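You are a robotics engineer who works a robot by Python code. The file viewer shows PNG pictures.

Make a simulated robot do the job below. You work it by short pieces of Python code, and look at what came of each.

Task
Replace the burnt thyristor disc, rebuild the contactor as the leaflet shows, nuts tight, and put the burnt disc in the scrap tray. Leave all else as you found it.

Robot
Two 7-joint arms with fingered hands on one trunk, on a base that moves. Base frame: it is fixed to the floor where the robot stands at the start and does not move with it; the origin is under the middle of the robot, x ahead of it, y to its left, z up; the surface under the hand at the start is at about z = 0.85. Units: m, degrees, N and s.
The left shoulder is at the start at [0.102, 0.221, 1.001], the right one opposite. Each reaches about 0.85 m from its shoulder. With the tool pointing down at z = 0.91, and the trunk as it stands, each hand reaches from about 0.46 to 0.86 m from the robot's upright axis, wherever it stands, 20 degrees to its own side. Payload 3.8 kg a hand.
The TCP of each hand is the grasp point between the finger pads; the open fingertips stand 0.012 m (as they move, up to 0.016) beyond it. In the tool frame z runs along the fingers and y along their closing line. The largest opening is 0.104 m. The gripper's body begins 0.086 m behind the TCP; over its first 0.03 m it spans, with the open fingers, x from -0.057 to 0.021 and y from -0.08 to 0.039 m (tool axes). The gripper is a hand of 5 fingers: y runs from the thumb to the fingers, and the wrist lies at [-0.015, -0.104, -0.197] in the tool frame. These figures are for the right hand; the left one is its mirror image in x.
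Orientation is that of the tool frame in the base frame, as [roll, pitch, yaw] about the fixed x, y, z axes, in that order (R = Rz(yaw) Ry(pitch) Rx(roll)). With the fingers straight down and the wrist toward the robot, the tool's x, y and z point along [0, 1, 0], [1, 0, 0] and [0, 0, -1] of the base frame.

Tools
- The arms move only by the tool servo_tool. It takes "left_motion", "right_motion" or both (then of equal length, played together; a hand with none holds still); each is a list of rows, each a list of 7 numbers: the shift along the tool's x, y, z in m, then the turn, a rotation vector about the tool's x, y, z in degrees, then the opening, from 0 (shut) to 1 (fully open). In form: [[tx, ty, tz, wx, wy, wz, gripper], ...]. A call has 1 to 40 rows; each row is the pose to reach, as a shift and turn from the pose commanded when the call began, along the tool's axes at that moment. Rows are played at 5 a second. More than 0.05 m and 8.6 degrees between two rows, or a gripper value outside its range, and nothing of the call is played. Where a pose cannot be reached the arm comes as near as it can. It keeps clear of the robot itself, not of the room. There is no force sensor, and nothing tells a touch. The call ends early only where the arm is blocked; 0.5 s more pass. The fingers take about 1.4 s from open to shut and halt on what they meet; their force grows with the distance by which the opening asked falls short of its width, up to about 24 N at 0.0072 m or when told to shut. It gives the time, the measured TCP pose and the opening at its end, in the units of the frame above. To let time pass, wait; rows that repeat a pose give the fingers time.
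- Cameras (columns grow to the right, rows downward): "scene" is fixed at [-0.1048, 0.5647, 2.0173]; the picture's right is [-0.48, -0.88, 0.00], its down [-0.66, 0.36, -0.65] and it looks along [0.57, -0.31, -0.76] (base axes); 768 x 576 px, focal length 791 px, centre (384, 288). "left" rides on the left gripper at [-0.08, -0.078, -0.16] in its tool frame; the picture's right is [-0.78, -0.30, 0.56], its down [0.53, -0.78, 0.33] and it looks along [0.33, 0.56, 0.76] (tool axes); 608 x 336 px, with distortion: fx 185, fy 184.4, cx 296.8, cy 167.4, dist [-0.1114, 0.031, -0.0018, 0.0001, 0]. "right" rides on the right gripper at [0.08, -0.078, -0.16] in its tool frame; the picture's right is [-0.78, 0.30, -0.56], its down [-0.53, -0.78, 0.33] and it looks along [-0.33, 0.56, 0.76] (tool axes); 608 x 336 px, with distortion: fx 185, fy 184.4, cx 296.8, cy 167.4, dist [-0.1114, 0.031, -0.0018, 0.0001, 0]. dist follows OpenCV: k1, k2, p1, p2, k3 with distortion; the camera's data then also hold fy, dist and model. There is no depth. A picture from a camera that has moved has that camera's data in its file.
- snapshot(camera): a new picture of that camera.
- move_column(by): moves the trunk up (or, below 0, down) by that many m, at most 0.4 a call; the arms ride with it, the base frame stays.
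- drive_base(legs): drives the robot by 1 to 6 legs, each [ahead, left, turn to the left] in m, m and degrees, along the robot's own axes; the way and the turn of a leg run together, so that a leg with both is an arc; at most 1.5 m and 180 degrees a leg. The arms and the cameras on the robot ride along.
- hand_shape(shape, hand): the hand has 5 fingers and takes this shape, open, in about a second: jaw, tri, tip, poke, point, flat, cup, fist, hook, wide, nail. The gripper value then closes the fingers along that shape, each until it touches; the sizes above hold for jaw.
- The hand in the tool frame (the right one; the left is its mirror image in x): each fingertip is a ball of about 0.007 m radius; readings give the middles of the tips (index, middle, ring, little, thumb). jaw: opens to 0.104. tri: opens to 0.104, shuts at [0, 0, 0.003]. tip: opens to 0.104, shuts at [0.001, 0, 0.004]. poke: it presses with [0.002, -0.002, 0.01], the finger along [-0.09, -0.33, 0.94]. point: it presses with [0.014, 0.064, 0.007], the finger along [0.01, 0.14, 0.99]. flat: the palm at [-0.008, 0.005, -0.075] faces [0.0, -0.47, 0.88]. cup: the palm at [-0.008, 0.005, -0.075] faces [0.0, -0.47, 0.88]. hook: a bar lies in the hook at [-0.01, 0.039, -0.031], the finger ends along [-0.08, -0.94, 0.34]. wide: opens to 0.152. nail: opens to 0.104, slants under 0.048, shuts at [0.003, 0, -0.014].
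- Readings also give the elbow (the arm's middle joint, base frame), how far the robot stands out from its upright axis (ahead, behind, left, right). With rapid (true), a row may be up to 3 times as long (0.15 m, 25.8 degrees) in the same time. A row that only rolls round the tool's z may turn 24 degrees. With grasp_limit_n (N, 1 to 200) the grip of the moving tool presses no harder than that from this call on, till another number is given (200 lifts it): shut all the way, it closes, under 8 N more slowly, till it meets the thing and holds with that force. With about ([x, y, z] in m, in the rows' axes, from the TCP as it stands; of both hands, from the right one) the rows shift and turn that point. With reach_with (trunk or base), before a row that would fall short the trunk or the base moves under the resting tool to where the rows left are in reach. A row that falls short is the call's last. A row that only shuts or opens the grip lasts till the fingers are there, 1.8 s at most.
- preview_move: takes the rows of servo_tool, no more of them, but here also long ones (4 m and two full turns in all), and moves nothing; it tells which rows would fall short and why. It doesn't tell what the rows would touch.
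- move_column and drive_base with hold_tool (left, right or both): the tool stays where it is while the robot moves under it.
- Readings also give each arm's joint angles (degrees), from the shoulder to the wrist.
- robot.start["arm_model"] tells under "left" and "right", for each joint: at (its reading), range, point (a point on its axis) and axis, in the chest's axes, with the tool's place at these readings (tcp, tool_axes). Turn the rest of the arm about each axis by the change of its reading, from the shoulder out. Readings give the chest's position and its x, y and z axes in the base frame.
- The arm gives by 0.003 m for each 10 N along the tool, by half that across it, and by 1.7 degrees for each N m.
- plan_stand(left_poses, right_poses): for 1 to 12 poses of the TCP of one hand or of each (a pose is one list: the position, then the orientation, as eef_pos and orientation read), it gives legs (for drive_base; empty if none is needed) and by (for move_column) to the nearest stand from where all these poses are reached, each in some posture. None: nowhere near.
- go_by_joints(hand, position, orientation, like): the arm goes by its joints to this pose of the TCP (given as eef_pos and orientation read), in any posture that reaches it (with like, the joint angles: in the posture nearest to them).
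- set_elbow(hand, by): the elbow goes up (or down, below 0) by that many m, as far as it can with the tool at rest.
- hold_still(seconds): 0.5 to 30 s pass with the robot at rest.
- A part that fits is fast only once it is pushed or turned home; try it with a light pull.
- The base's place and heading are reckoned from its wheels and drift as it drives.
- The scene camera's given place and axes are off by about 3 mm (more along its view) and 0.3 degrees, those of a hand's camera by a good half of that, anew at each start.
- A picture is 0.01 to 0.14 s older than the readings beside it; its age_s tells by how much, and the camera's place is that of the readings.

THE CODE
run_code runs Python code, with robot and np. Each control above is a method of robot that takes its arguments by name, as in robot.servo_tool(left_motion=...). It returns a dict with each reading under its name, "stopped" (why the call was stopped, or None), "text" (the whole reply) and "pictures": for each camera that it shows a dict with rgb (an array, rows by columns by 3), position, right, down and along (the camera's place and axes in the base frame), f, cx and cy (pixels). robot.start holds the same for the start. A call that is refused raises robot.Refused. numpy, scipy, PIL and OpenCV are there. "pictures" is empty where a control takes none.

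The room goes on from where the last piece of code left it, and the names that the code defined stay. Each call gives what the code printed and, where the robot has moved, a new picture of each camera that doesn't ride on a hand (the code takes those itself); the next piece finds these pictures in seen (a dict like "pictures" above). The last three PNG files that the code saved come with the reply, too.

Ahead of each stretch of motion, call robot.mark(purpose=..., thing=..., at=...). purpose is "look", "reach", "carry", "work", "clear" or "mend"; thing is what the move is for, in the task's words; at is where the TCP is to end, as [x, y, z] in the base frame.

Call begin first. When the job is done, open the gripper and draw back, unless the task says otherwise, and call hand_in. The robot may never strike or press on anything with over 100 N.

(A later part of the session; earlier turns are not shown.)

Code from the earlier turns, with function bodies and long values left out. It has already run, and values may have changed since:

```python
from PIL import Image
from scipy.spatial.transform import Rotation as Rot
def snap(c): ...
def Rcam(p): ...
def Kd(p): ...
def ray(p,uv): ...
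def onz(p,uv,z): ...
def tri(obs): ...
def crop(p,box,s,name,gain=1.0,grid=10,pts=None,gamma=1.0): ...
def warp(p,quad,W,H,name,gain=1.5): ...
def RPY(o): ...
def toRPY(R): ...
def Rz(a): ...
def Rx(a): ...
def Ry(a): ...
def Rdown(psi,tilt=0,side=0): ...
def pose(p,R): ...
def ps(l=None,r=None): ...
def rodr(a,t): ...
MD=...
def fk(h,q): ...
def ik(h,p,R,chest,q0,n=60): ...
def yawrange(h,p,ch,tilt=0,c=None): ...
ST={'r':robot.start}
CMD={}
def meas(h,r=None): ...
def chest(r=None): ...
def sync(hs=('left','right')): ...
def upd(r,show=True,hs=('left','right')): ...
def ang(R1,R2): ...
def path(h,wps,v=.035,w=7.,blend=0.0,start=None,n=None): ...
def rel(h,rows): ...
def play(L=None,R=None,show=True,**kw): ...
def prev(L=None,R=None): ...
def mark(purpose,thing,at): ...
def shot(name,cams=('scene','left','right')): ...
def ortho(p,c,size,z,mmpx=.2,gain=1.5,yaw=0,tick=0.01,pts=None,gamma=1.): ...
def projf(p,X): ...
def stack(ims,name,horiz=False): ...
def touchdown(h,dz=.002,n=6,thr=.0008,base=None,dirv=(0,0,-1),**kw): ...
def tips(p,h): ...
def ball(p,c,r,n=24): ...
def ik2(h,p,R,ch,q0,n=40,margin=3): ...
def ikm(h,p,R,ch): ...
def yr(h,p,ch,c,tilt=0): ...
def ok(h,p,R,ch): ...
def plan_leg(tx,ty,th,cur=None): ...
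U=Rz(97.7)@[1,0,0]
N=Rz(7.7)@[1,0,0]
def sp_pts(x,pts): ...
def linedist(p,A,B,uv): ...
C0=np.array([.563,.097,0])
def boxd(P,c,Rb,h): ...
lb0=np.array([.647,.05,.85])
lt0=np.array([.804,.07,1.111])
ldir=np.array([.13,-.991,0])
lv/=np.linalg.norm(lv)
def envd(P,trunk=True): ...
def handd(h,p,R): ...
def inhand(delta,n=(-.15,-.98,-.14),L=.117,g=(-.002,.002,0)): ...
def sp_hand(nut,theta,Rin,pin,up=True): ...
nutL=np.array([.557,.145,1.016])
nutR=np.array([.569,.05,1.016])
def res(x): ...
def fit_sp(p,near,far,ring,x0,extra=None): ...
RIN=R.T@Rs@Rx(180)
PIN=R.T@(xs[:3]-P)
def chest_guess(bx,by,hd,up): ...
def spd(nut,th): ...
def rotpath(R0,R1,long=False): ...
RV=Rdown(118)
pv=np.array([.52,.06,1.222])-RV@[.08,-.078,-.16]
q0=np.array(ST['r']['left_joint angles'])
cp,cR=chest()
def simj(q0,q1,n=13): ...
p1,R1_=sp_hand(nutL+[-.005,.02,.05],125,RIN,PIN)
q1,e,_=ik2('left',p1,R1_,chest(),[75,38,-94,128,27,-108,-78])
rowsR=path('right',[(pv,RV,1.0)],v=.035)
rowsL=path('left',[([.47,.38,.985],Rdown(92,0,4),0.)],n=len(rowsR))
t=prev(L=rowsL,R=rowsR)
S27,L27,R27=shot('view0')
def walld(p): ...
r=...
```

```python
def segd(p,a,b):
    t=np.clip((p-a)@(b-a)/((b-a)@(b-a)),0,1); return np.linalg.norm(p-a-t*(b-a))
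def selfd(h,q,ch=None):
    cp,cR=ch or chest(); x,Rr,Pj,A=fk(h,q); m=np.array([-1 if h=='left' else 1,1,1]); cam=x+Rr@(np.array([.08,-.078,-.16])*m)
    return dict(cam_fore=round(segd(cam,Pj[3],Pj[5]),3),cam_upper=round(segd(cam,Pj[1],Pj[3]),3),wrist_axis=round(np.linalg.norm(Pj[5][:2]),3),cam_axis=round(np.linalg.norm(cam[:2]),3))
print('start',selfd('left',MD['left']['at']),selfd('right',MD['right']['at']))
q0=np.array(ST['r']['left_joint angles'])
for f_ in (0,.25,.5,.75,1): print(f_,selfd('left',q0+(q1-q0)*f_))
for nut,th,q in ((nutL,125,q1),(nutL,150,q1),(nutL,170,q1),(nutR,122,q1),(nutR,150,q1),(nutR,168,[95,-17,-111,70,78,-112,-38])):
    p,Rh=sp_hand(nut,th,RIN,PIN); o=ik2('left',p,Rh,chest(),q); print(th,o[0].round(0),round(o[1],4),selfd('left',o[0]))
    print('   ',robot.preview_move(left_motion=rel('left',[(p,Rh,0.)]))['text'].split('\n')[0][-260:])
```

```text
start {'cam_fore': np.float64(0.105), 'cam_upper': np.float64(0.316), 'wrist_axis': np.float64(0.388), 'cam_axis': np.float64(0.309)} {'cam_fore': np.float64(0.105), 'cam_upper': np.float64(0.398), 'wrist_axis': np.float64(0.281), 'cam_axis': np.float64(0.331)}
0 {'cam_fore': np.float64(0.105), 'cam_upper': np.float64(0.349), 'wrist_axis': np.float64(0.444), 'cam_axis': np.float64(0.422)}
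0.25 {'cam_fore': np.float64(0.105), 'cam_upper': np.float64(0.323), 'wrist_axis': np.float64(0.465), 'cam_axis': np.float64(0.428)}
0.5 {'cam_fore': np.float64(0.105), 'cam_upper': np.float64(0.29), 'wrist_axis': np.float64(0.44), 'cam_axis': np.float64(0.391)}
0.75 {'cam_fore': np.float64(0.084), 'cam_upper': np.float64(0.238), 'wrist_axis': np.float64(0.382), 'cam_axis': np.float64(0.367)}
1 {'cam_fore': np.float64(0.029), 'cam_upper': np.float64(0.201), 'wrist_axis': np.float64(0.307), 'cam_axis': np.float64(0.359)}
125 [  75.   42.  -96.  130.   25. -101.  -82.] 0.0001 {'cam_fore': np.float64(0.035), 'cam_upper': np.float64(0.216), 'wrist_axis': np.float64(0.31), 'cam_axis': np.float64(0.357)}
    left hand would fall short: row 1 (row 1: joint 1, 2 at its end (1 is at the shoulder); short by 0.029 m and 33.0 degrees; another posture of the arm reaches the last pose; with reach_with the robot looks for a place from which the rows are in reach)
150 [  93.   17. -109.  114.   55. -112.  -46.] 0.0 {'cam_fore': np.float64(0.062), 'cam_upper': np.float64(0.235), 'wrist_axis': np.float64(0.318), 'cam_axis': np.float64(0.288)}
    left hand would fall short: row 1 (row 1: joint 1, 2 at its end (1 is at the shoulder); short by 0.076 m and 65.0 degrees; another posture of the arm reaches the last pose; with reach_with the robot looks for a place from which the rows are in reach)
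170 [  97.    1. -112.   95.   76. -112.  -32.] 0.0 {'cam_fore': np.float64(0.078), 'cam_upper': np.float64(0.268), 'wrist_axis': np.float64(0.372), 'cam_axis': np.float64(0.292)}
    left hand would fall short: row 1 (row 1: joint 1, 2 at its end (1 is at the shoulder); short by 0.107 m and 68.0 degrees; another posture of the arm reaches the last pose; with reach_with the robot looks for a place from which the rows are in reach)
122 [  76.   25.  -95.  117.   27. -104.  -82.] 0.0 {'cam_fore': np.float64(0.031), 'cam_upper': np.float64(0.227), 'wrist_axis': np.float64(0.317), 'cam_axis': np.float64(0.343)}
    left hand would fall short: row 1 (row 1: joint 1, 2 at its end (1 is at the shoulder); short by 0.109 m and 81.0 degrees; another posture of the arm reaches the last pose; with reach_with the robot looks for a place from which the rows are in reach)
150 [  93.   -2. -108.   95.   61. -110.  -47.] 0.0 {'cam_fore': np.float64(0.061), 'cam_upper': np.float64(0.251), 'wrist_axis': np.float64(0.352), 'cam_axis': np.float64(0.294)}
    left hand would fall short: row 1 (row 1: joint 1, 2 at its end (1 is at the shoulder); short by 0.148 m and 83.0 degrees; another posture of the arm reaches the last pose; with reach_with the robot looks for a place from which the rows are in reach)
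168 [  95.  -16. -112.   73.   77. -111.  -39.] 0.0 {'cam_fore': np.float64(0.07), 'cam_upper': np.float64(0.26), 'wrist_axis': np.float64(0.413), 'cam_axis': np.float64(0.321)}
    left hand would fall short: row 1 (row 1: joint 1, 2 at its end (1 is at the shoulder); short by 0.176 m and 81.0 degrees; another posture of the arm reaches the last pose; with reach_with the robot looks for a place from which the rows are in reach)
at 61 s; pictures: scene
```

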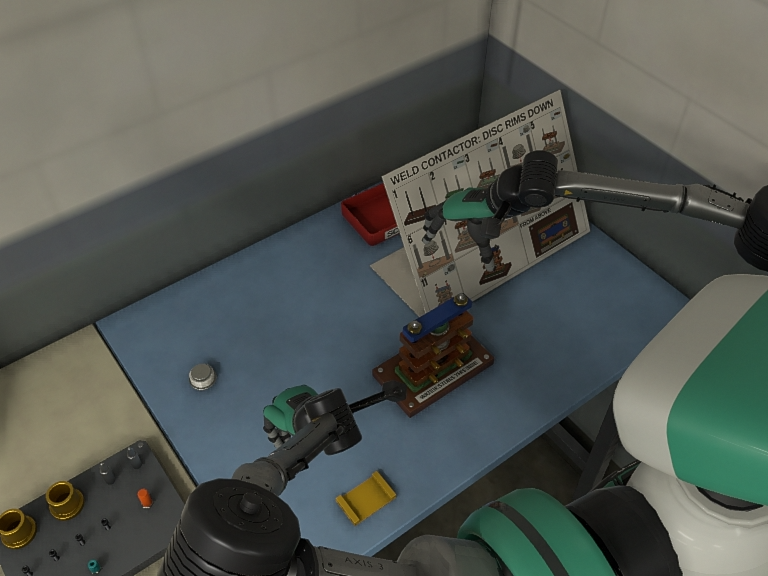

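```python
def zyz(R,a,b,sgn):
    B=np.stack([np.cross(b,a),b,a],1); M=B.T@R@B; out=[]
    t=np.arccos(np.clip(M[2,2],-1,1))
    for s in (1,-1):
        out.append(np.degrees([np.arctan2(s*M[1,2],s*M[0,2]),s*t,sgn*np.arctan2(s*M[2,1],-s*M[2,0])]))
    return out
Q4={}
for h in MD:
    qs=np.linspace(2,144,72); Q4[h]=(qs,np.array([(lambda P:np.linalg.norm(P[5]-P[1]))(fk(h,[0,90,0,a,0,0,0])[2]) for a in qs]))
def allik(h,p,R,ch,margin=3,step=6):
    cp,cR=ch; p=cR.T@(np.array(p)-cp); R=cR.T@R; m=MD[h]; lo=m['rng'][:,0]+margin; hi=m['rng'][:,1]-margin
    W=p+R@(m['R'].T@(m['pt'][5]-m['tcp'])); S=m['pt'][1]; d=np.linalg.norm(W-S); qs,ds=Q4[h]; k=ds.argmax()
    if d>ds[k]-.002 or d<ds[-1]: return []
    q4=np.interp(-d,-ds[k:],qs[k:])
    x,R0,P,A=fk(h,[0,90,0,q4,0,0,0]); w0=(P[5]-S)/np.linalg.norm(P[5]-S); w=(W-S)/d
    ax=np.cross(w0,w); Ra=rodr(ax/np.linalg.norm(ax),np.arctan2(np.linalg.norm(ax),w0@w))
    cam=p+R@np.array([-.08 if h=='left' else .08,-.078,-.16]); out=[]
    for phi in range(0,360,step):
        Ru=rodr(w,np.radians(phi))@Ra; E=S+Ru@(P[3]-S)
        for a in zyz(Ru,A[0],A[1],np.sign(A[0]@A[2])):
            a=a+[0,90,0]
            if (a<lo[:3]).any() or (a>hi[:3]).any(): continue
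            for b in zyz(Ru.T@R@R0.T,A[4],A[5],np.sign(A[4]@A[6])):
                if (b<lo[4:]).any() or (b>hi[4:]).any(): continue
                out.append((np.r_[a,q4,b],segd(cam,E,W),cR@E+cp))
    return out
ch=chest(); o=allik('left',*meas('left'),ch); print(len(o),min(np.abs(a[0]-ST['r']['left_joint angles']).max() for a in o))
def good(h,p,R,ch,cf=.07,q2min=0,flip=False):
    s=-1 if h=='left' else 1
    return [a for a in allik(h,p,R,ch) if a[1]>cf and a[0][1]>q2min and a[2][2]>.95 and (flip or a[0][5]*s>0)]
ths=list(range(-30,301,10))
print(' '*15+''.join(('%-5d'%t) for t in ths[::5]))
for upv in (.05,.22,.33):
  c=chest_guess(.036,.102,-.5,upv)
  for delta in (25,45,65,85):
    Rin,pn=inhand(delta,n=(-.12,-.986,-.11))
    for nm,nut in (('L',nutL),('R',nutR)):
        s=''
        for th in ths:
            p,Rh=sp_hand(nut,th,Rin,pn)
            if handd('left',p,Rh)<.005 or spd(nut,th)<.003: s+=' '; continue
            g=good('left',p,Rh,c,flip=True)
            s+='#' if any(a[0][1]<90 and a[0][5]<0 for a in g) else ('u' if any(a[0][5]<0 for a in g) else ('f' if g else '.'))
        print('%.2f %3d %s   |'%(upv,delta,nm)+' '+s+'|')
```

```text
50 2.201663916914754
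               -30  20   70   120  170  220  270  
0.05  25 L   | ...#######u##......##....         |
0.05  25 R   |    .####       ##..............   |
0.05  45 L   |  ....#######u#......#.....        |
0.05  45 R   |     .####      ####.............  |
0.05  65 L   |   .....#######u...........        |
0.05  65 R   |     ...###     ..###............. |
0.05  85 L   |     ....#######u......#.....     .|
0.05  85 R   |      ...##     #...##.............|
0.22  25 L   | .....################....         |
0.22  25 R   |    ..###       ###.............   |
0.22  45 L   |  ......###############....        |
0.22  45 R   |     ...##      ####.............  |
0.22  65 L   |   ......##############....        |
0.22  65 R   |     ....##     #####............. |
0.22  85 L   |     .....#########.####.....     .|
0.22  85 R   |      .....     ######.............|
0.33  25 L   | ......###############....         |
0.33  25 R   |    ...##       ###.............   |
0.33  45 L   |  .......#############.....        |
0.33  45 R   |     ....#      ####.............  |
0.33  65 L   |   .......#############....        |
0.33  65 R   |     .....#     #####............. |
0.33  85 L   |     ......#############.....     .|
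0.33  85 R   |      .....     ######.............|
at 61 s; pictures: none, as the robot has not moved
```

```python
def envd(P,trunk=True):
    d=[P[:,2]-.85+np.maximum(0,.33-((P[:,:2]-[0,0])@N[:2]-.03))*3]
    d.append(boxd(P,C0-.008*N+[0,0,.9175],Rz(7.7),np.array([.036,.066,.0675])))
    d.append(boxd(P,C0+[0,0,1.0],Rz(7.7),np.array([.016,.064,.012])))
    for s in (-1,1): d.append(np.linalg.norm(P-(C0+s*.048*U+[0,0,1.018]),axis=1)-.012)
    d.append(boxd(P,(lb0+lt0)/2+.212*ldir,np.stack([ldir,lv,np.cross(ldir,lv)],1),np.array([.212,.153,.003])))
    return np.min(d,0)
def scan(c,delta,nut,ths,cf=.07):
    Rin,pn=inhand(delta,n=(-.12,-.986,-.11) if delta<100 else (-.12,-.986,-.05),L=.12); s=''
    for th in ths:
        p,Rh=sp_hand(nut,th,Rin,pn)
        if handd('left',p,Rh)<.005 or spd(nut,th)<.003: s+=' '; continue
        g=good('left',p,Rh,c,cf=cf)
        s+='#' if any(a[0][1]<90 for a in g) else ('u' if g else '.')
    return s
ths=list(range(110,251,10)); print(ths)
for b in [(.036,.102,0,.22),(.036,.102,20,.22),(.036,.0,0,.22),(.06,.0,20,.22),(.1,-.03,25,.22),(.06,.0,20,.12),(.0,.0,10,.22)]:
    c=chest_guess(*b); print(b,[ (d,scan(c,d,nutR,ths),scan(c,d,nutL,ths)) for d in (30,50)])
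for d in (110,135,165): print(d,'|'+scan(chest(),d,nutR,ths)+'|'+scan(chest(),d,nutL,ths)+'|')
```

```text
[110, 120, 130, 140, 150, 160, 170, 180, 190, 200, 210, 220, 230, 240, 250]
(0.036, 0.102, 0, 0.22) [(30, ' ###...........', '#######....    '), (50, ' ####..........', '########....   ')]
(0.036, 0.102, 20, 0.22) [(30, ' #.............', '####.......    '), (50, ' ###...........', '#####.......   ')]
(0.036, 0.0, 0, 0.22) [(30, ' ######........', '##########.    '), (50, ' #######.......', '###.######..   ')]
(0.06, 0.0, 20, 0.22) [(30, ' ###...........', '######.....    '), (50, ' ####..........', '#######.....   ')]
(0.1, -0.03, 25, 0.22) [(30, ' ###...........', '#######....    '), (50, ' #####.........', '########....   ')]
(0.06, 0.0, 20, 0.12) [(30, ' ###...........', '#######....    '), (50, ' ####..........', '###.###.....   ')]
(0.0, 0.0, 10, 0.22) [(30, ' ####..........', '#######....    '), (50, ' #####.........', '########....   ')]
110 | ########......|#####..###.....|
135 | ##########....|############...|
165 |    #########..|###############|
at 61 s; pictures: none, as the robot has not moved
```

```python
def rng(h,p,c,psis,tilt=0,cf=.065):
    return ''.join('#' if [a for a in allik(h,p,Rdown(s,tilt),c,step=10) if a[1]>cf and a[2][2]>.95 and a[0][5]*(1 if h=='right' else -1)>0 and (h=='left' or (a[0][1]<90 and walld(a[2])>.09))] else '.' for s in psis)
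ths=list(range(110,201,10)); psis=list(range(0,181,15)); print(ths,psis)
for b in [(.036,.102,0,.22),(.036,.102,-10,.22),(.036,.102,-20,.22),(.036,.07,-10,.22),(.036,.05,-10,.22),(.02,.07,-20,.22),(.05,.06,-15,.22),(.05,.06,-15,.28),(.036,.03,0,.22)]:
    c=chest_guess(*b); print(b,'spR',scan(c,28,nutR,ths),'spL',scan(c,28,nutL,ths),'RnutR',rng('right',[.569,.05,1.02],c,psis),'RnutL',rng('right',[.557,.145,1.02],c,psis),'Rtab',rng('right',[.52,-.15,.86],c,[98]),rng('right',[.55,-.25,.86],c,[98]),'rest',rng('left',[.405,.305,.875],c,[95]),rng('left',[.41,.305,.92],c,[95]),'disc',rng('left',[.742,.463,.865],c,[90,105,120]),rng('left',[.742,.463,.865],c,[90,105,120],20))
```

```text
[110, 120, 130, 140, 150, 160, 170, 180, 190, 200] [0, 15, 30, 45, 60, 75, 90, 105, 120, 135, 150, 165, 180]
(0.036, 0.102, 0, 0.22) spR  ###...... spL #######... RnutR ############# RnutL ############# Rtab # # rest # # disc .## ###
(0.036, 0.102, -10, 0.22) spR  #####.... spL ########.. RnutR ############# RnutL ..########### Rtab # # rest # . disc ### ###
(0.036, 0.102, -20, 0.22) spR  ######... spL ...####### RnutR ..########### RnutL ....######### Rtab # # rest . . disc ### ###
(0.036, 0.07, -10, 0.22) spR  #####.... spL #.######## RnutR .############ RnutL ...########## Rtab # # rest # . disc ### ###
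(0.036, 0.05, -10, 0.22) spR  ######... spL #..####### RnutR .############ RnutL ....######### Rtab # # rest # . disc ### ###
(0.02, 0.07, -20, 0.22) spR  ########. spL ...####### RnutR ...#########. RnutL ......###.##. Rtab # # rest # . disc ### ###
(0.05, 0.06, -15, 0.22) spR  #######.. spL ....###### RnutR ..########### RnutL ....######### Rtab # # rest . . disc ### ###
(0.05, 0.06, -15, 0.28) spR  #######.. spL ########## RnutR ..########### RnutL .....######## Rtab # # rest # # disc ### ###
(0.036, 0.03, 0, 0.22) spR  #####.... spL #########. RnutR ############# RnutL ...########## Rtab # # rest # # disc ... ###
at 61 s; pictures: none, as the robot has not moved
```

```python
Rin,pn=inhand(28,n=(-.12,-.986,-.11),L=.12)
for b in [(.03,.08,-12,.22),(.03,.08,-12,.27)]:
  c=chest_guess(*b); print(b)
  for nm,nut,th,dz in [('L',nutL,t,.04) for t in (125,140)]+[('L',nutL,t,0) for t in (125,140,155,170,185)]+[('R',nutR,t,0) for t in (120,135,150,165,172)]:
    p,Rh=sp_hand(nut+[0,0,dz],th,Rin,pn); g=[a for a in allik('left',p,Rh,c,step=3) if a[1]>.062 and a[0][5]<0 and a[0][1]<90 and a[0][6]<60]
    g.sort(key=lambda a:a[2][2])
    print(nm,th,dz,len(g),[(a[0].round(0).astype(int).tolist(),round(float(a[1]),3),round(float(a[2][2]),2)) for a in (g[:1]+g[-1:])])
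```

```text
(0.03, 0.08, -12, 0.22)
L 125 0.04 0 []
L 140 0.04 19 [([3, 1, -27, 140, -45, -110, -149], 0.084, 0.95), ([139, 23, -143, 140, 67, -78, -40], 0.09, 1.42)]
L 125 0 22 [([-10, 4, -14, 143, -27, -90, -160], 0.101, 0.95), ([122, 52, -143, 143, 33, -83, -62], 0.073, 1.32)]
L 140 0 24 [([-3, 3, -27, 137, -44, -103, -143], 0.081, 0.95), ([127, 25, -143, 137, 59, -83, -37], 0.09, 1.38)]
L 155 0 22 [([2, -7, -32, 126, -59, -111, -134], 0.065, 0.96), ([133, 3, -143, 126, 85, -75, -27], 0.099, 1.42)]
L 170 0 17 [([102, 18, -116, 112, 76, -110, -27], 0.084, 1.28), ([134, -9, -144, 112, 107, -73, -28], 0.098, 1.41)]
L 185 0 15 [([102, 10, -116, 96, 88, -111, -21], 0.089, 1.28), ([127, -11, -143, 96, 118, -82, -27], 0.094, 1.38)]
R 120 0 29 [([1, 2, -26, 133, -31, -93, -155], 0.097, 0.95), ([129, 22, -144, 133, 48, -71, -49], 0.091, 1.39)]
R 135 0 29 [([6, -3, -36, 125, -47, -104, -141], 0.078, 0.96), ([136, -2, -144, 125, 75, -65, -34], 0.099, 1.43)]
R 150 0 24 [([7, -17, -37, 113, -63, -108, -132], 0.063, 0.97), ([139, -17, -144, 113, 100, -63, -35], 0.099, 1.43)]
R 165 0 18 [([99, 5, -112, 97, 75, -111, -33], 0.077, 1.26), ([131, -19, -141, 97, 112, -75, -35], 0.092, 1.39)]
R 172 0 15 [([100, 0, -114, 89, 81, -111, -31], 0.079, 1.27), ([125, -19, -139, 89, 113, -83, -34], 0.089, 1.37)]
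(0.03, 0.08, -12, 0.27)
L 125 0.04 24 [([-12, 3, -13, 141, -27, -88, -159], 0.101, 1.01), ([117, 52, -142, 141, 31, -83, -62], 0.073, 1.36)]
L 140 0.04 24 [([-5, 3, -26, 135, -43, -101, -142], 0.081, 1.0), ([124, 25, -143, 135, 57, -83, -37], 0.09, 1.42)]
L 125 0 28 [([-16, 5, -13, 137, -28, -80, -155], 0.101, 1.01), ([109, 49, -142, 137, 25, -83, -58], 0.077, 1.34)]
L 140 0 25 [([-9, 5, -26, 131, -43, -95, -136], 0.079, 1.0), ([115, 24, -143, 131, 50, -85, -35], 0.091, 1.38)]
L 155 0 21 [([-5, -8, -29, 121, -59, -101, -128], 0.063, 1.01), ([119, 5, -143, 121, 76, -79, -24], 0.099, 1.41)]
L 170 0 15 [([92, 18, -116, 107, 67, -110, -27], 0.084, 1.28), ([119, -5, -143, 107, 96, -79, -23], 0.099, 1.41)]
L 185 0 15 [([92, 9, -116, 91, 80, -110, -22], 0.089, 1.28), ([116, -11, -144, 91, 111, -83, -24], 0.096, 1.39)]
R 120 0 33 [([-5, 3, -25, 127, -32, -84, -151], 0.098, 1.0), ([114, 24, -142, 127, 39, -75, -49], 0.088, 1.38)]
R 135 0 27 [([2, 0, -35, 120, -44, -97, -134], 0.075, 1.0), ([120, 2, -144, 120, 64, -73, -33], 0.097, 1.42)]
R 150 0 22 [([1, -18, -34, 108, -63, -99, -127], 0.063, 1.02), ([122, -12, -143, 108, 87, -72, -30], 0.098, 1.42)]
R 165 0 18 [([89, 4, -112, 92, 66, -110, -35], 0.076, 1.27), ([119, -19, -143, 92, 105, -76, -32], 0.094, 1.4)]
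R 172 0 16 [([87, 0, -111, 83, 70, -112, -33], 0.078, 1.26), ([113, -18, -140, 83, 106, -84, -31], 0.091, 1.37)]
at 61 s; pictures: none, as the robot has not moved
```

```python
mark('carry','spanner',[.46,.21,1.06])
r=upd(robot.drive_base(legs=[plan_leg(.025,.08,-12,(.036,.102,-.4))])); sync()
print(r['robot x, y, heading'],r['chest position'],r['right_elbow'],walld(r['right_elbow']))
S28,L28,R28=shot('turned')
crop(L28,(200,150,360,275),7,'c.png',1.5)
p1,R1_=sp_hand(nutL+[-.008,.012,.045],148,Rin,pn)
g=[a for a in allik('left',p1,R1_,chest(),step=3) if a[1]>.07 and a[0][5]<0 and a[0][1]<90 and a[2][2]>1.2]
for a in g: print(a[0].round(0),round(a[1],3),a[2])
```

```text
left t=62.5 p=[0.5064 0.2636 0.9856] o=[-180.    -3.8   80.2] w=0.0002 q=[-26, 126, 7, 131, 48, -40, 88] | err mm [  36.4 -116.4    0.6] deg [ -0.2   0.  -11.8]
right t=62.5 p=[ 0.588  -0.1154  1.0628] o=[179.9  -0.3 106.4] w=0.1039 q=[94, 36, -89, 88, -105, 57, -152] | err mm [ -38.4 -141.4    0.8] deg [  0.3   0.  -11.6]
[0.0265, 0.0751, -11.9] [0.0105, 0.0785, 1.2513] [0.2187, -0.3417, 1.2514] 0.11762848295833234
[ 117.   37. -125.  137.   63. -102.  -43.] 0.071 [0.3558 0.389  1.3368]
[ 120.   35. -127.  137.   64.  -99.  -42.] 0.074 [0.3538 0.3824 1.3494]
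[ 123.   33. -130.  137.   66.  -97.  -41.] 0.077 [0.3513 0.3753 1.3617]
[ 125.   31. -132.  137.   67.  -94.  -40.] 0.079 [0.3483 0.3678 1.3736]
[ 128.   29. -134.  137.   69.  -92.  -39.] 0.082 [0.3448 0.3599 1.3851]
[ 130.   27. -136.  137.   70.  -90.  -38.] 0.084 [0.3409 0.3517 1.3961]
[ 132.   25. -137.  137.   72.  -87.  -37.] 0.086 [0.3364 0.343  1.4067]
[ 134.   23. -139.  137.   73.  -85.  -36.] 0.088 [0.3315 0.334  1.4168]
[ 136.   21. -141.  137.   74.  -82.  -35.] 0.09 [0.3262 0.3247 1.4264]
[ 138.   18. -142.  137.   76.  -79.  -35.] 0.092 [0.3205 0.3152 1.4354]
[ 140.   16. -143.  137.   77.  -77.  -34.] 0.094 [0.3143 0.3053 1.4438]
at 62 s; pictures: scene, c.png
```

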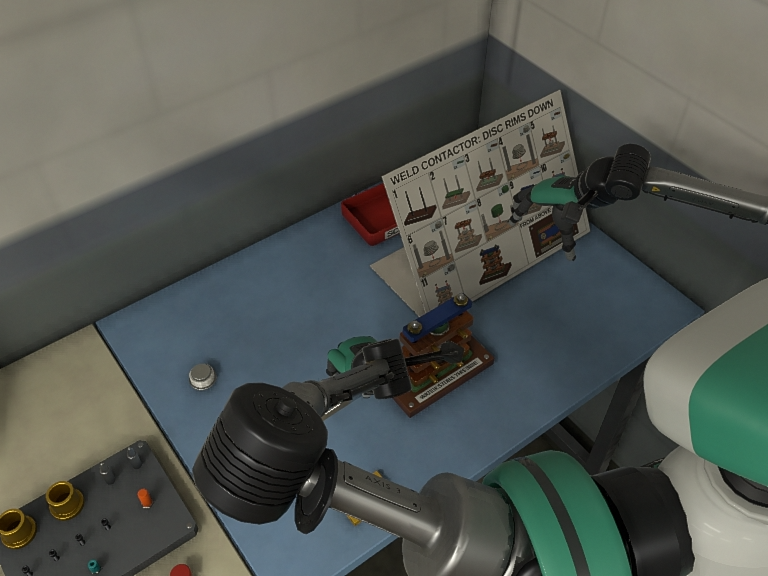

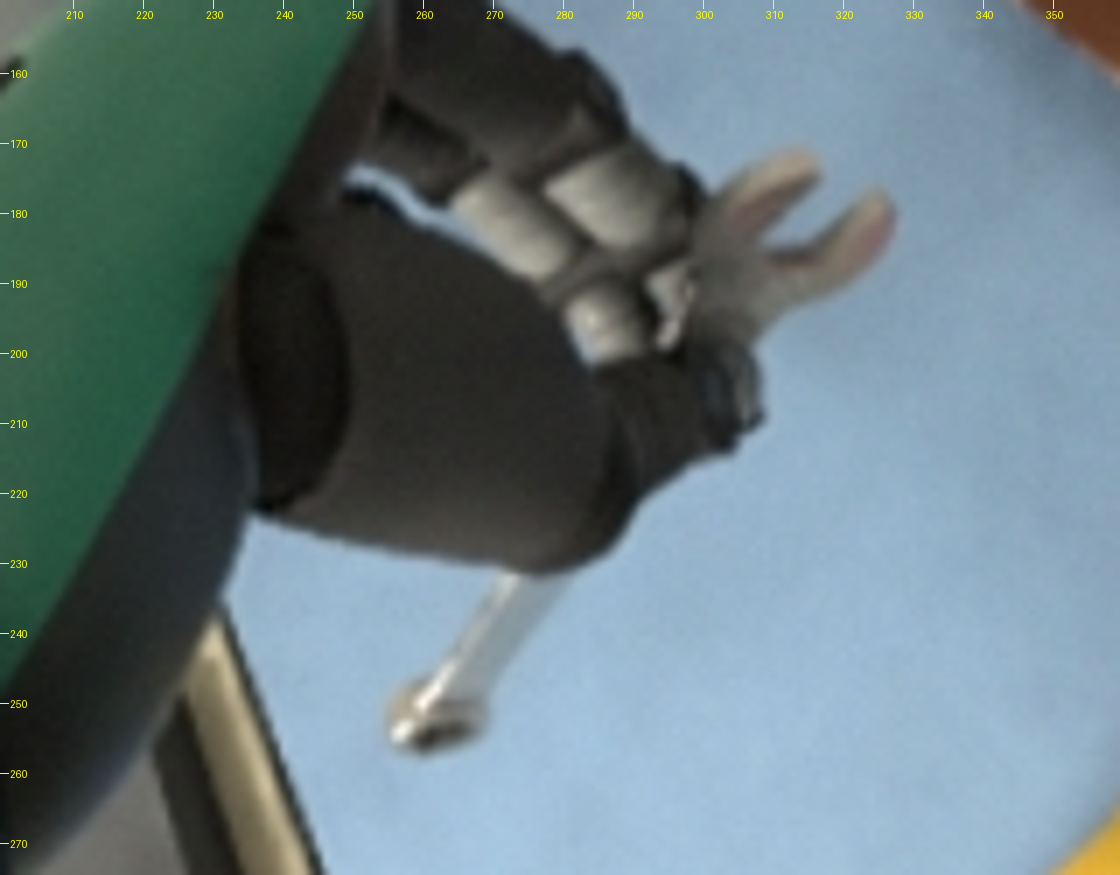

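```python
P,R=meas('left'); x0=np.r_[P+R@PIN,Rot.from_matrix(R@RIN@Rx(180)).as_rotvec()]
xs=fit_sp(L28,(315.5,172.3),(326.5,178.5),(262,252),x0,lambda x:[500*((R.T@(sp_pts(x,[[.124,0,0]])[0]-P))[1]-.001)])
Rs=Rot.from_rotvec(xs[3:]).as_matrix(); RIN=R.T@Rs@Rx(180); PIN=R.T@(xs[:3]-P)
p1,R1_=sp_hand(nutL+[-.008,.012,.045],148,RIN,PIN)
q1,e,_=ik2('left',p1,R1_,chest(),[128,29,-134,137,69,-92,-39]); print(q1,e,selfd('left',q1))
cp,cR=chest(); q0=np.array(ST['r']['left_joint angles']); simj(q0,q1)
```

```text
[ 0.  -0.  -0.1  0.   0.  -0.  -0. ] world ring [0.5106 0.3757 0.9455]
tool ring [ 0.1083 -0.0149  0.0474]
[[-0.9025 -0.4284  0.043 ]
 [ 0.1281 -0.1716  0.9768]
 [-0.4111  0.8871  0.2098]]
axis pts [[ 0.0127 -0.0013  0.0038]
 [ 0.0036 -0.0001 -0.0003]
 [-0.0054  0.0012 -0.0045]
 [-0.018   0.003  -0.0102]]
[ 129.0793   34.801  -132.5091  136.6868   70.8981  -88.1807  -39.2705] 6.46789033886071e-06 {'cam_fore': np.float64(0.084), 'cam_upper': np.float64(0.2), 'wrist_axis': np.float64(0.31), 'cam_axis': np.float64(0.312)}
0.00 [0.5054 0.262  0.9869] ring [0.5099 0.3742 0.947 ] elbow [0.2523 0.4912 1.3893] hand 0.078 sp 0.059
0.08 [0.5061 0.3206 0.9969] ring [0.5041 0.4352 0.9642] elbow [0.2138 0.5241 1.3745] hand 0.135 sp 0.103
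0.17 [0.4939 0.3503 0.9927] ring [0.4896 0.4656 0.963 ] elbow [0.1853 0.5488 1.3456] hand 0.131 sp 0.102
0.25 [0.4782 0.3501 0.9798] ring [0.4785 0.4655 0.9501] elbow [0.1708 0.5639 1.3082] hand 0.117 sp 0.089
0.33 [0.4634 0.3249 0.9662] ring [0.4763 0.4392 0.9351] elbow [0.1721 0.569  1.269 ] hand 0.103 sp 0.074
0.42 [0.45   0.2835 0.9582] ring [0.4832 0.3933 0.9262] elbow [0.1885 0.5643 1.2348] hand 0.093 sp 0.065
0.50 [0.4363 0.2368 0.9578] ring [0.4953 0.336  0.9281] elbow [0.2167 0.5508 1.2114] hand 0.061 sp 0.067
0.58 [0.4222 0.1952 0.9636] ring [0.5075 0.2752 0.9409] elbow [0.2519 0.5301 1.2033] hand 0.034 sp 0.077
0.67 [0.4098 0.1664 0.9726] ring [0.5164 0.2185 0.9614] elbow [0.2882 0.5042 1.2122] hand 0.047 sp 0.042
0.75 [0.4036 0.1549 0.9832] ring [0.5214 0.173  0.985 ] elbow [0.3194 0.4752 1.238 ] hand 0.066 sp 0.004
0.83 [0.408  0.1615 0.9977] ring [0.5255 0.1447 1.0083] elbow [0.3403 0.445  1.278 ] hand 0.074 sp 0.004
0.92 [0.4243 0.1848 1.0214] ring [0.5336 0.1384 1.0318] elbow [0.3467 0.4153 1.3281] hand 0.070 sp 0.005
1.00 [0.4489 0.2217 1.061 ] ring [0.549 0.157 1.061] elbow [0.3362 0.3873 1.383 ] hand 0.074 sp 0.022
at 62 s; pictures: none, as the robot has not moved
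```

```python
for ring,th in (([.66,.30,1.12],150),([.68,.36,1.14],150)):
    p2,R2_=sp_hand(np.array(ring),th,RIN,PIN)
    g=[a for a in allik('left',p2,R2_,chest(),step=3) if a[1]>.078 and a[0][5]<0 and a[0][1]<90 and a[2][2]>1.2]
    for a in g[::3]: print(a[0].round(0),round(a[1],3),a[2])
    if g: q2_=g[min(1,len(g)-1)][0]; simj(q0,q2_,11)
```

```text
at 62 s; pictures: none, as the robot has not moved
```

```python
for ring,th in (([.66,.30,1.12],150),([.62,.26,1.12],165),([.62,.22,1.11],155),([.60,.28,1.10],175),([.66,.30,1.10],170)):
    p2,R2_=sp_hand(np.array(ring),th,RIN,PIN)
    g=[a for a in allik('left',p2,R2_,chest(),step=3) if a[0][5]<0 and a[0][1]<90 and a[2][2]>1.2]
    print(ring,th,p2,len(g))
    for a in g[::4]: print('   ',a[0].round(0),round(a[1],3),a[2])
```

```text
[0.66, 0.3, 1.12] 150 [0.5577 0.3612 1.12  ] 11
    [ 99.  73. -94. 126.  52. -98. -85.] 0.038 [0.2597 0.5292 1.2598]
    [ 132.   69. -130.  126.   59.  -90.  -79.] 0.052 [0.2568 0.5228 1.3138]
    [  71.   72.  -64.  126.   46. -104.  -90.] 0.03 [0.261  0.5265 1.219 ]
[0.62, 0.26, 1.12] 165 [0.5054 0.2926 1.12  ] 11
    [ 110.   54. -106.  124.   66. -110.  -55.] 0.049 [0.3232 0.4641 1.2999]
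    [ 127.   50. -124.  124.   74. -101.  -52.] 0.06 [0.3154 0.4512 1.3517]
    [ 139.   43. -137.  124.   81.  -91.  -50.] 0.071 [0.3036 0.4287 1.3993]
[0.62, 0.22, 1.11] 155 [0.5128 0.272  1.11  ] 13
    [  99.   56.  -96.  127.   58. -110.  -64.] 0.038 [0.3247 0.4683 1.2667]
    [ 117.   53. -115.  127.   65. -101.  -59.] 0.052 [0.3205 0.4604 1.3208]
    [ 132.   47. -131.  127.   72.  -92.  -55.] 0.065 [0.3116 0.4424 1.3718]
    [ 143.   39. -142.  127.   78.  -82.  -53.] 0.076 [0.2984 0.4152 1.4176]
[0.6, 0.28, 1.1] 175 [0.4815 0.2922 1.1   ] 10
    [ 113.   50. -113.  122.   73. -110.  -42.] 0.067 [0.3332 0.4458 1.3128]
    [ 127.   44. -128.  122.   80. -100.  -40.] 0.075 [0.3259 0.4282 1.3626]
    [ 138.   36. -140.  122.   87.  -90.  -39.] 0.082 [0.3141 0.4016 1.4074]
[0.66, 0.3, 1.1] 170 [0.543  0.3225 1.1   ] 12
    [  97.   56.  -96.  115.   58. -111.  -61.] 0.041 [0.3239 0.4697 1.261 ]
    [ 115.   53. -116.  115.   66. -103.  -57.] 0.053 [0.3223 0.4616 1.3113]
    [ 129.   47. -132.  115.   74.  -94.  -53.] 0.065 [0.3175 0.4436 1.3588]
at 62 s; pictures: none, as the robot has not moved
```

```python
for ring,th in (([.55,.19,1.15],165),([.55,.17,1.17],160)):
    p2,R2_=sp_hand(np.array(ring),th,RIN,PIN)
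    g=[a for a in allik('left',p2,R2_,chest(),step=3) if a[1]>.078 and a[0][5]<0 and a[0][1]<90 and a[2][2]>1.2]
    print(ring,th,p2)
    for a in g[::2]: print('   ',a[0].round(0),round(a[1],3),a[2])
    if g: q2_=g[min(1,len(g)-1)][0]; simj(q0,q2_,11)
```

```text
[0.55, 0.19, 1.15] 165 [0.4354 0.2226 1.15  ]
    [ 141.   31. -126.  128.   95.  -96.  -38.] 0.079 [0.3069 0.3751 1.4325]
    [ 146.   28. -131.  128.   98.  -91.  -39.] 0.081 [0.2928 0.3626 1.4527]
    [ 150.   24. -135.  128.  102.  -86.  -39.] 0.083 [0.2776 0.3484 1.471 ]
    [ 154.   20. -139.  128.  105.  -81.  -41.] 0.085 [0.2615 0.3327 1.487 ]
    [ 158.   15. -142.  128.  108.  -76.  -42.] 0.088 [0.2446 0.3155 1.5006]
0.00 [0.5054 0.262  0.9869] ring [0.5099 0.3742 0.947 ] elbow [0.2523 0.4912 1.3893] hand 0.078 sp 0.059
0.10 [0.5103 0.3292 1.0062] ring [0.5026 0.4427 0.9708] elbow [0.204  0.5316 1.3689] hand 0.145 sp 0.110
0.20 [0.4973 0.3503 1.0038] ring [0.4858 0.4629 0.9666] elbow [0.1745 0.5581 1.3276] hand 0.142 sp 0.106
0.30 [0.4819 0.327  0.9938] ring [0.4787 0.4384 0.9517] elbow [0.1704 0.5687 1.2784] hand 0.131 sp 0.091
0.40 [0.467  0.2739 0.9909] ring [0.4852 0.3821 0.9444] elbow [0.1914 0.5633 1.2361] hand 0.094 sp 0.083
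0.50 [0.4491 0.2127 1.0004] ring [0.4985 0.3109 0.9543] elbow [0.2309 0.544  1.2132] hand 0.056 sp 0.072
0.60 [0.4277 0.1637 1.0174] ring [0.5105 0.241  0.9802] elbow [0.2772 0.5142 1.2173] hand 0.050 sp 0.052
0.70 [0.41   0.1397 1.036 ] ring [0.5178 0.1857 1.0148] elbow [0.3172 0.4782 1.2497] hand 0.080 sp 0.024
0.80 [0.4054 0.1443 1.0575] ring [0.5239 0.1551 1.0524] elbow [0.3389 0.4399 1.3051] hand 0.103 sp 0.026
0.90 [0.417  0.1743 1.0917] ring [0.5347 0.1557 1.0942] elbow [0.3342 0.4029 1.3737] hand 0.116 sp 0.057
1.00 [0.4353 0.2226 1.1501] ring [0.5499 0.19   1.15  ] elbow [0.3    0.3691 1.4428] hand 0.136 sp 0.117
[0.55, 0.17, 1.17] 160 [0.4387 0.2125 1.17  ]
    [ 154.   24. -134.  129.  103.  -84.  -45.] 0.079 [0.2623 0.3513 1.482 ]
    [ 158.   20. -138.  129.  106.  -79.  -46.] 0.082 [0.2449 0.3361 1.4972]
    [ 162.   15. -141.  129.  110.  -74.  -48.] 0.084 [0.2267 0.3194 1.5099]
    [ 166.   11. -144.  129.  113.  -70.  -50.] 0.087 [0.2082 0.3015 1.5201]
0.00 [0.5054 0.262  0.9869] ring [0.5099 0.3742 0.947 ] elbow [0.2523 0.4912 1.3893] hand 0.078 sp 0.059
0.10 [0.5105 0.3243 1.0086] ring [0.5039 0.4368 0.9699] elbow [0.201  0.5341 1.3663] hand 0.145 sp 0.109
0.20 [0.4994 0.3342 1.0083] ring [0.4917 0.4446 0.9639] elbow [0.1722 0.5607 1.3203] hand 0.146 sp 0.103
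0.30 [0.4869 0.296  1.0037] ring [0.4919 0.4029 0.9513] elbow [0.1734 0.5687 1.2678] hand 0.119 sp 0.090
0.40 [0.472  0.2288 1.01  ] ring [0.503  0.3283 0.9523] elbow [0.2024 0.5586 1.2269] hand 0.064 sp 0.067
0.50 [0.4488 0.1584 1.028 ] ring [0.5139 0.2419 0.9735] elbow [0.249  0.5334 1.212 ] hand 0.045 sp 0.044
0.60 [0.4194 0.1072 1.0478] ring [0.5162 0.1637 1.0075] elbow [0.2977 0.4978 1.2299] hand 0.084 sp 0.012
0.70 [0.3964 0.088  1.0619] ring [0.5119 0.1096 1.0424] elbow [0.3321 0.457  1.2785] hand 0.117 sp 0.034
0.80 [0.3939 0.1031 1.076 ] ring [0.5123 0.0902 1.0735] elbow [0.3394 0.4159 1.3481] hand 0.131 sp 0.060
0.90 [0.4136 0.1474 1.1069] ring [0.5269 0.1106 1.1101] elbow [0.3129 0.3777 1.4238] hand 0.133 sp 0.080
1.00 [0.4386 0.2125 1.1701] ring [0.5499 0.17   1.1701] elbow [0.2537 0.344  1.4898] hand 0.150 sp 0.131
at 62 s; pictures: none, as the robot has not moved
```

```python
mark('carry','spanner',[.46,.21,1.06])
rows=path('left',[([.51,.30,1.085],Rdown(84,0,0),0.)],v=.035)
t=prev(L=rows); print(t[:100]); assert t.startswith('every')
r=play(L=rows)
q0=np.array(r['left_joint angles']); cp,cR=chest()
p2,R2_=sp_hand(np.array([.548,.18,1.125]),160,RIN,PIN)
g=[a for a in allik('left',p2,R2_,chest(),step=3) if a[1]>.078 and a[0][5]<0 and a[0][1]<90 and a[2][2]>1.2]
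for a in g[::2]: print('   ',a[0].round(0),round(a[1],3),a[2])
q2_=g[1][0]; simj(q0,q2_,11)
```

```text
every row is in reach
left fingertips at the last pose, as now bent (base frame): [[0.516, 0.294, 1.
left t=64.5 p=[0.5091 0.2984 1.0821] o=[-179.9    0.    84.2] w=0.0002 q=[1, 132, -7, 130, 80, -33, 65] | err mm [-0.9 -1.6 -2.9] deg [0.  0.1 0.2]
    [ 134.   34. -124.  132.   88.  -96.  -38.] 0.079 [0.323  0.3857 1.4072]
    [ 140.   30. -129.  132.   91.  -91.  -38.] 0.082 [0.311  0.3737 1.4295]
    [ 145.   27. -133.  132.   94.  -86.  -38.] 0.085 [0.2975 0.3599 1.45  ]
    [ 149.   23. -137.  132.   97.  -81.  -38.] 0.087 [0.2829 0.3444 1.4683]
    [ 153.   18. -140.  132.  100.  -76.  -39.] 0.09 [0.2672 0.3275 1.4843]
    [ 157.   14. -143.  132.  103.  -71.  -40.] 0.092 [0.2505 0.3093 1.4979]
0.00 [0.5095 0.2986 1.0816] ring [0.5058 0.4079 1.0343] elbow [0.177  0.4965 1.4396] hand 0.143 sp 0.127
0.10 [0.4994 0.3367 1.0787] ring [0.4921 0.4449 1.0294] elbow [0.1465 0.5365 1.3974] hand 0.178 sp 0.159
0.20 [0.4842 0.3374 1.0616] ring [0.4814 0.444  1.0085] elbow [0.1362 0.5625 1.3455] hand 0.176 sp 0.148
0.30 [0.469  0.307  1.0435] ring [0.4805 0.4114 0.9871] elbow [0.1474 0.5735 1.2943] hand 0.145 sp 0.126
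0.40 [0.4528 0.2592 1.033 ] ring [0.4877 0.358  0.9763] elbow [0.1775 0.5699 1.2541] hand 0.103 sp 0.109
0.50 [0.4339 0.2097 1.0313] ring [0.4975 0.2963 0.9798] elbow [0.2199 0.5534 1.2327] hand 0.077 sp 0.091
0.60 [0.4144 0.1723 1.0348] ring [0.5058 0.2378 0.9955] elbow [0.2655 0.5268 1.2343] hand 0.071 sp 0.062
0.70 [0.4007 0.1551 1.041 ] ring [0.512  0.1915 1.0186] elbow [0.3051 0.4933 1.2589] hand 0.089 sp 0.032
0.80 [0.3999 0.1602 1.0527] ring [0.5188 0.1642 1.046 ] elbow [0.3303 0.4559 1.3026] hand 0.103 sp 0.028
0.90 [0.414  0.1846 1.0776] ring [0.5305 0.1598 1.0792] elbow [0.3352 0.4175 1.3587] hand 0.111 sp 0.045
1.00 [0.4366 0.2225 1.1251] ring [0.5479 0.18   1.1251] elbow [0.3172 0.38   1.4185] hand 0.120 sp 0.090
at 65 s; pictures: scene
```

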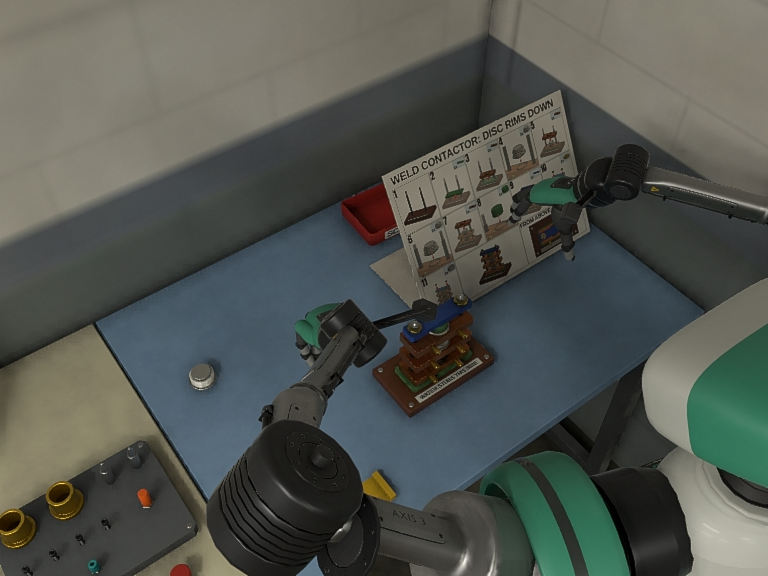

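```python
mark('carry','spanner',p2)
r=upd(robot.go_by_joints(hand='left',position=[float(x) for x in p2],orientation=[float(x) for x in toRPY(R2_)],like=[float(x) for x in q2_]),show=False)
CMD['left']=(p2,R2_); upd(r); print(r['left_fingertips'],r['text'][-100:])
S29,L29,R29=shot('palmup')
Image.fromarray(np.vstack([L29['rgb'],R29['rgb']])).resize((1216,1344),Image.BICUBIC).save('b.png')
crop(L29,(200,150,360,275),7,'c.png',1.5)
```

```text
left t=69.5 p=[0.4374 0.2228 1.126 ] o=[-102.2    2.6  -45.3] w=0.0002 q=[135, 34, -125, 131, 88, -96, -38] | err mm [0.7 0.3 1. ] deg [0.  0.2 0.1]
right t=69.5 p=[ 0.5888 -0.114   1.0627] o=[179.9  -0.3 106.4] w=0.1039 q=[94, 36, -89, 88, -105, 57, -152] | err mm [ 0.8  1.4 -0.1] deg [0. 0. 0.]
[[-0.0047, 0.0061, 0.0038], [0.0121, 0.0062, 0.0046], [0.0277, 0.0015, 0.0006], [0.0429, 0.0028, -0.0121], [-0.0001, -0.0069, 0.0015]] , 1.2512]
chest axes: [[0.9772, -0.2065, -0.0492], [0.2068, 0.9784, 0.0], [0.0482, -0.0102, 0.9988]]
at 70 s; pictures: scene, b.png, c.png
```

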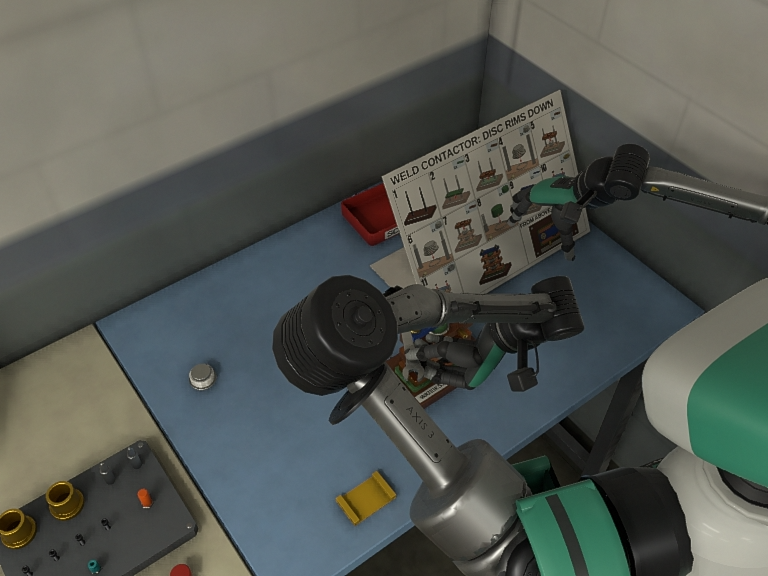

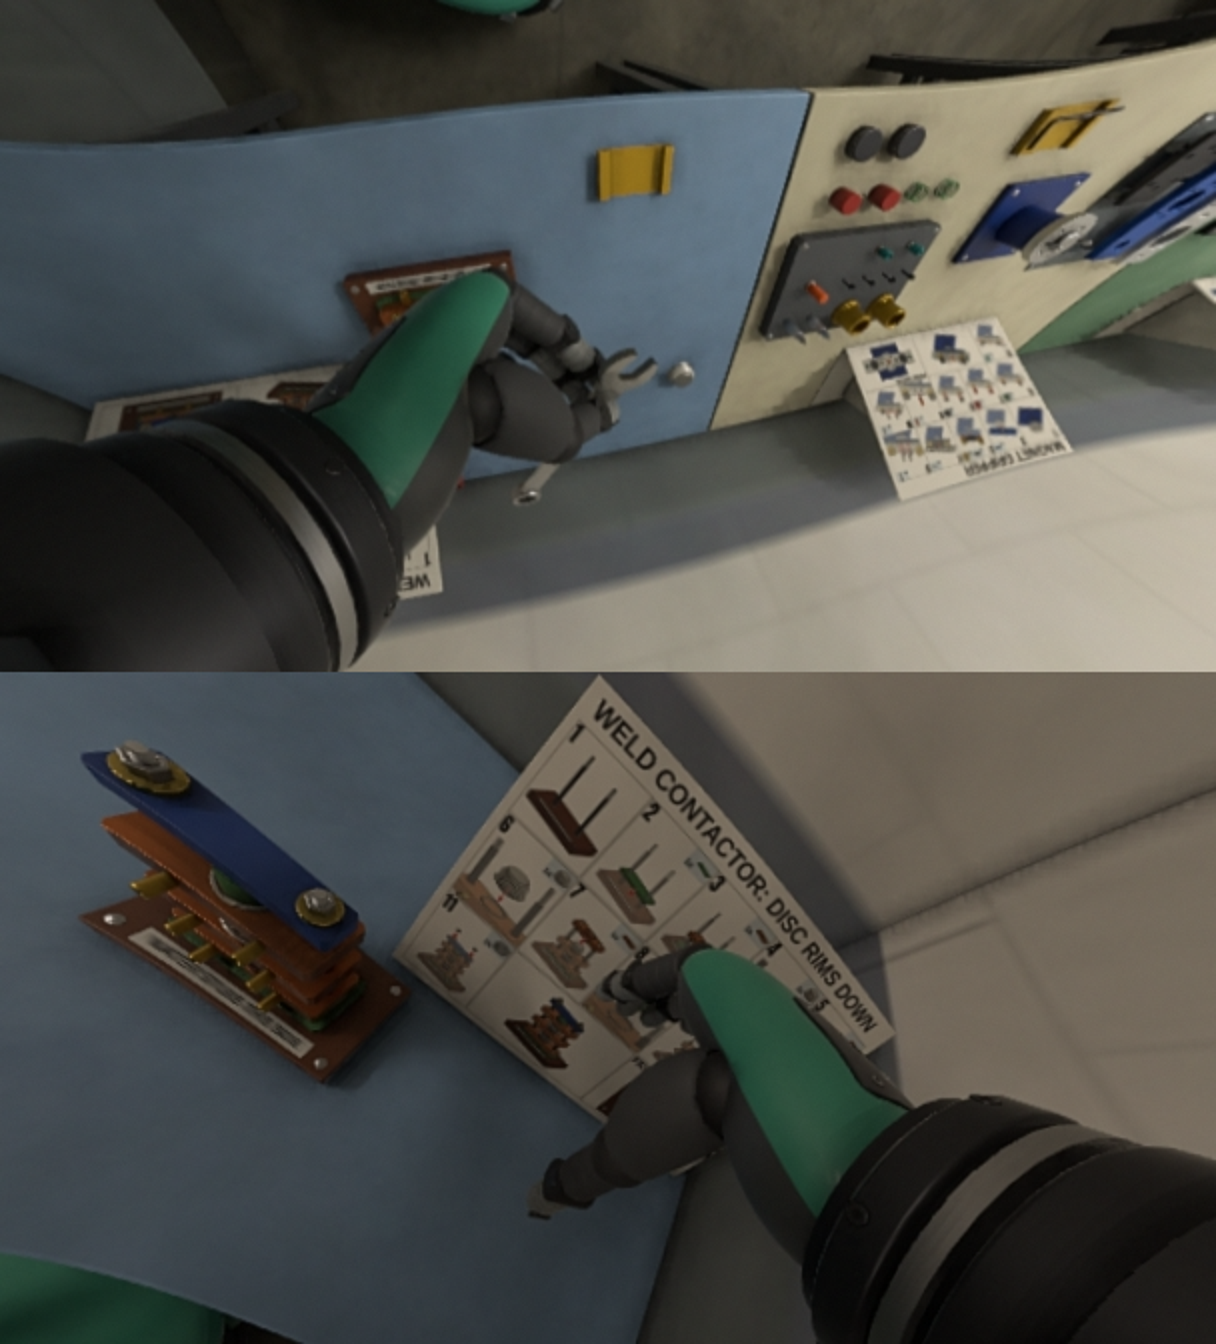

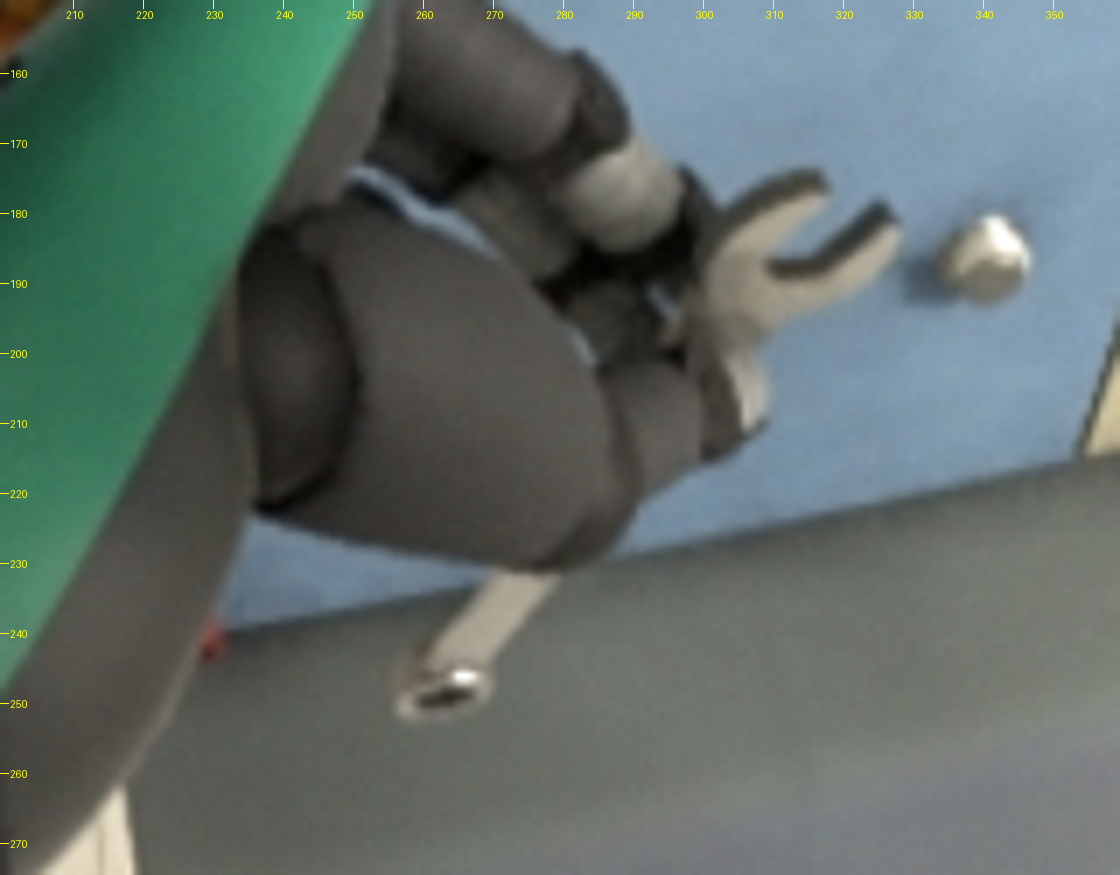

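```python
stack([ortho(p,C0,(.09,.16),1.012,.14,1.9,yaw=7.7) for p in (R27,R29)],'a.png')
P,R=meas('left'); x0=np.r_[P+R@PIN,Rot.from_matrix(R@RIN@Rx(180)).as_rotvec()]
xs=fit_sp(L29,(316.5,175),(327,180.5),(262.8,247.3),x0,lambda x:[500*((R.T@(sp_pts(x,[[.124,0,0]])[0]-P))[1]-.001)])
Rs=Rot.from_rotvec(xs[3:]).as_matrix(); RIN=R.T@Rs@Rx(180); PIN=R.T@(xs[:3]-P); print(Rs@Rx(180))
rowsR=path('right',[(pv,RV,1.)],v=.03)
rowsL=path('left',[(*sp_hand(nutL+[0,0,.035],142,RIN,PIN),0.)],n=len(rowsR))
ext=[(*sp_hand(nutL,th,RIN,PIN),0.) for th in (142,150,160,170,180,190)]+[(*sp_hand(nutL+[0,0,.03],185,RIN,PIN),0.),(*sp_hand((nutL+nutR)/2+[0,0,.03],150,RIN,PIN),0.),(*sp_hand(nutR+[0,0,.03],122,RIN,PIN),0.)]+[(*sp_hand(nutR,th,RIN,PIN),0.) for th in (122,135,145,155,160,165,170,175)]
print(len(rowsL)); print(prev(L=rowsL+ext,R=rowsR)[:900])
```

```text
[-0.2  0.1  0.2 -0.1 -0.   0.   0.1] world ring [0.549  0.1813 1.1174]
tool ring [ 0.1083 -0.007   0.0498]
[[-0.8958 -0.4445  0.0024]
 [ 0.0659 -0.1275  0.9896]
 [-0.4396  0.8866  0.1435]]
axis pts [[ 0.0133  0.      0.0032]
 [ 0.0044  0.0007 -0.0012]
 [-0.0046  0.0013 -0.0056]
 [-0.0171  0.0022 -0.0117]]
[[-0.9438 -0.3208  0.0791]
 [ 0.3231 -0.9462  0.018 ]
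 [ 0.0691  0.0425  0.9967]]
6
every row is in reach
left fingertips at the last pose, as now bent (base frame): [[0.448, 0.069, 1.01], [0.461, 0.06, 1.01], [0.474, 0.049, 1.015], [0.481, 0.031, 1.015], [0.452, 0.066, 1.023]]
right fingertips at the last pose, as now bent (base frame): [[0.676, 0.06, 1.06], [0.685, 0.045, 1.059], [0.693, 0.03, 1.063], [0.698, 0.016, 1.082], [0.575, 0.0, 1.061]]
at 70 s; pictures: scene, a.png
```

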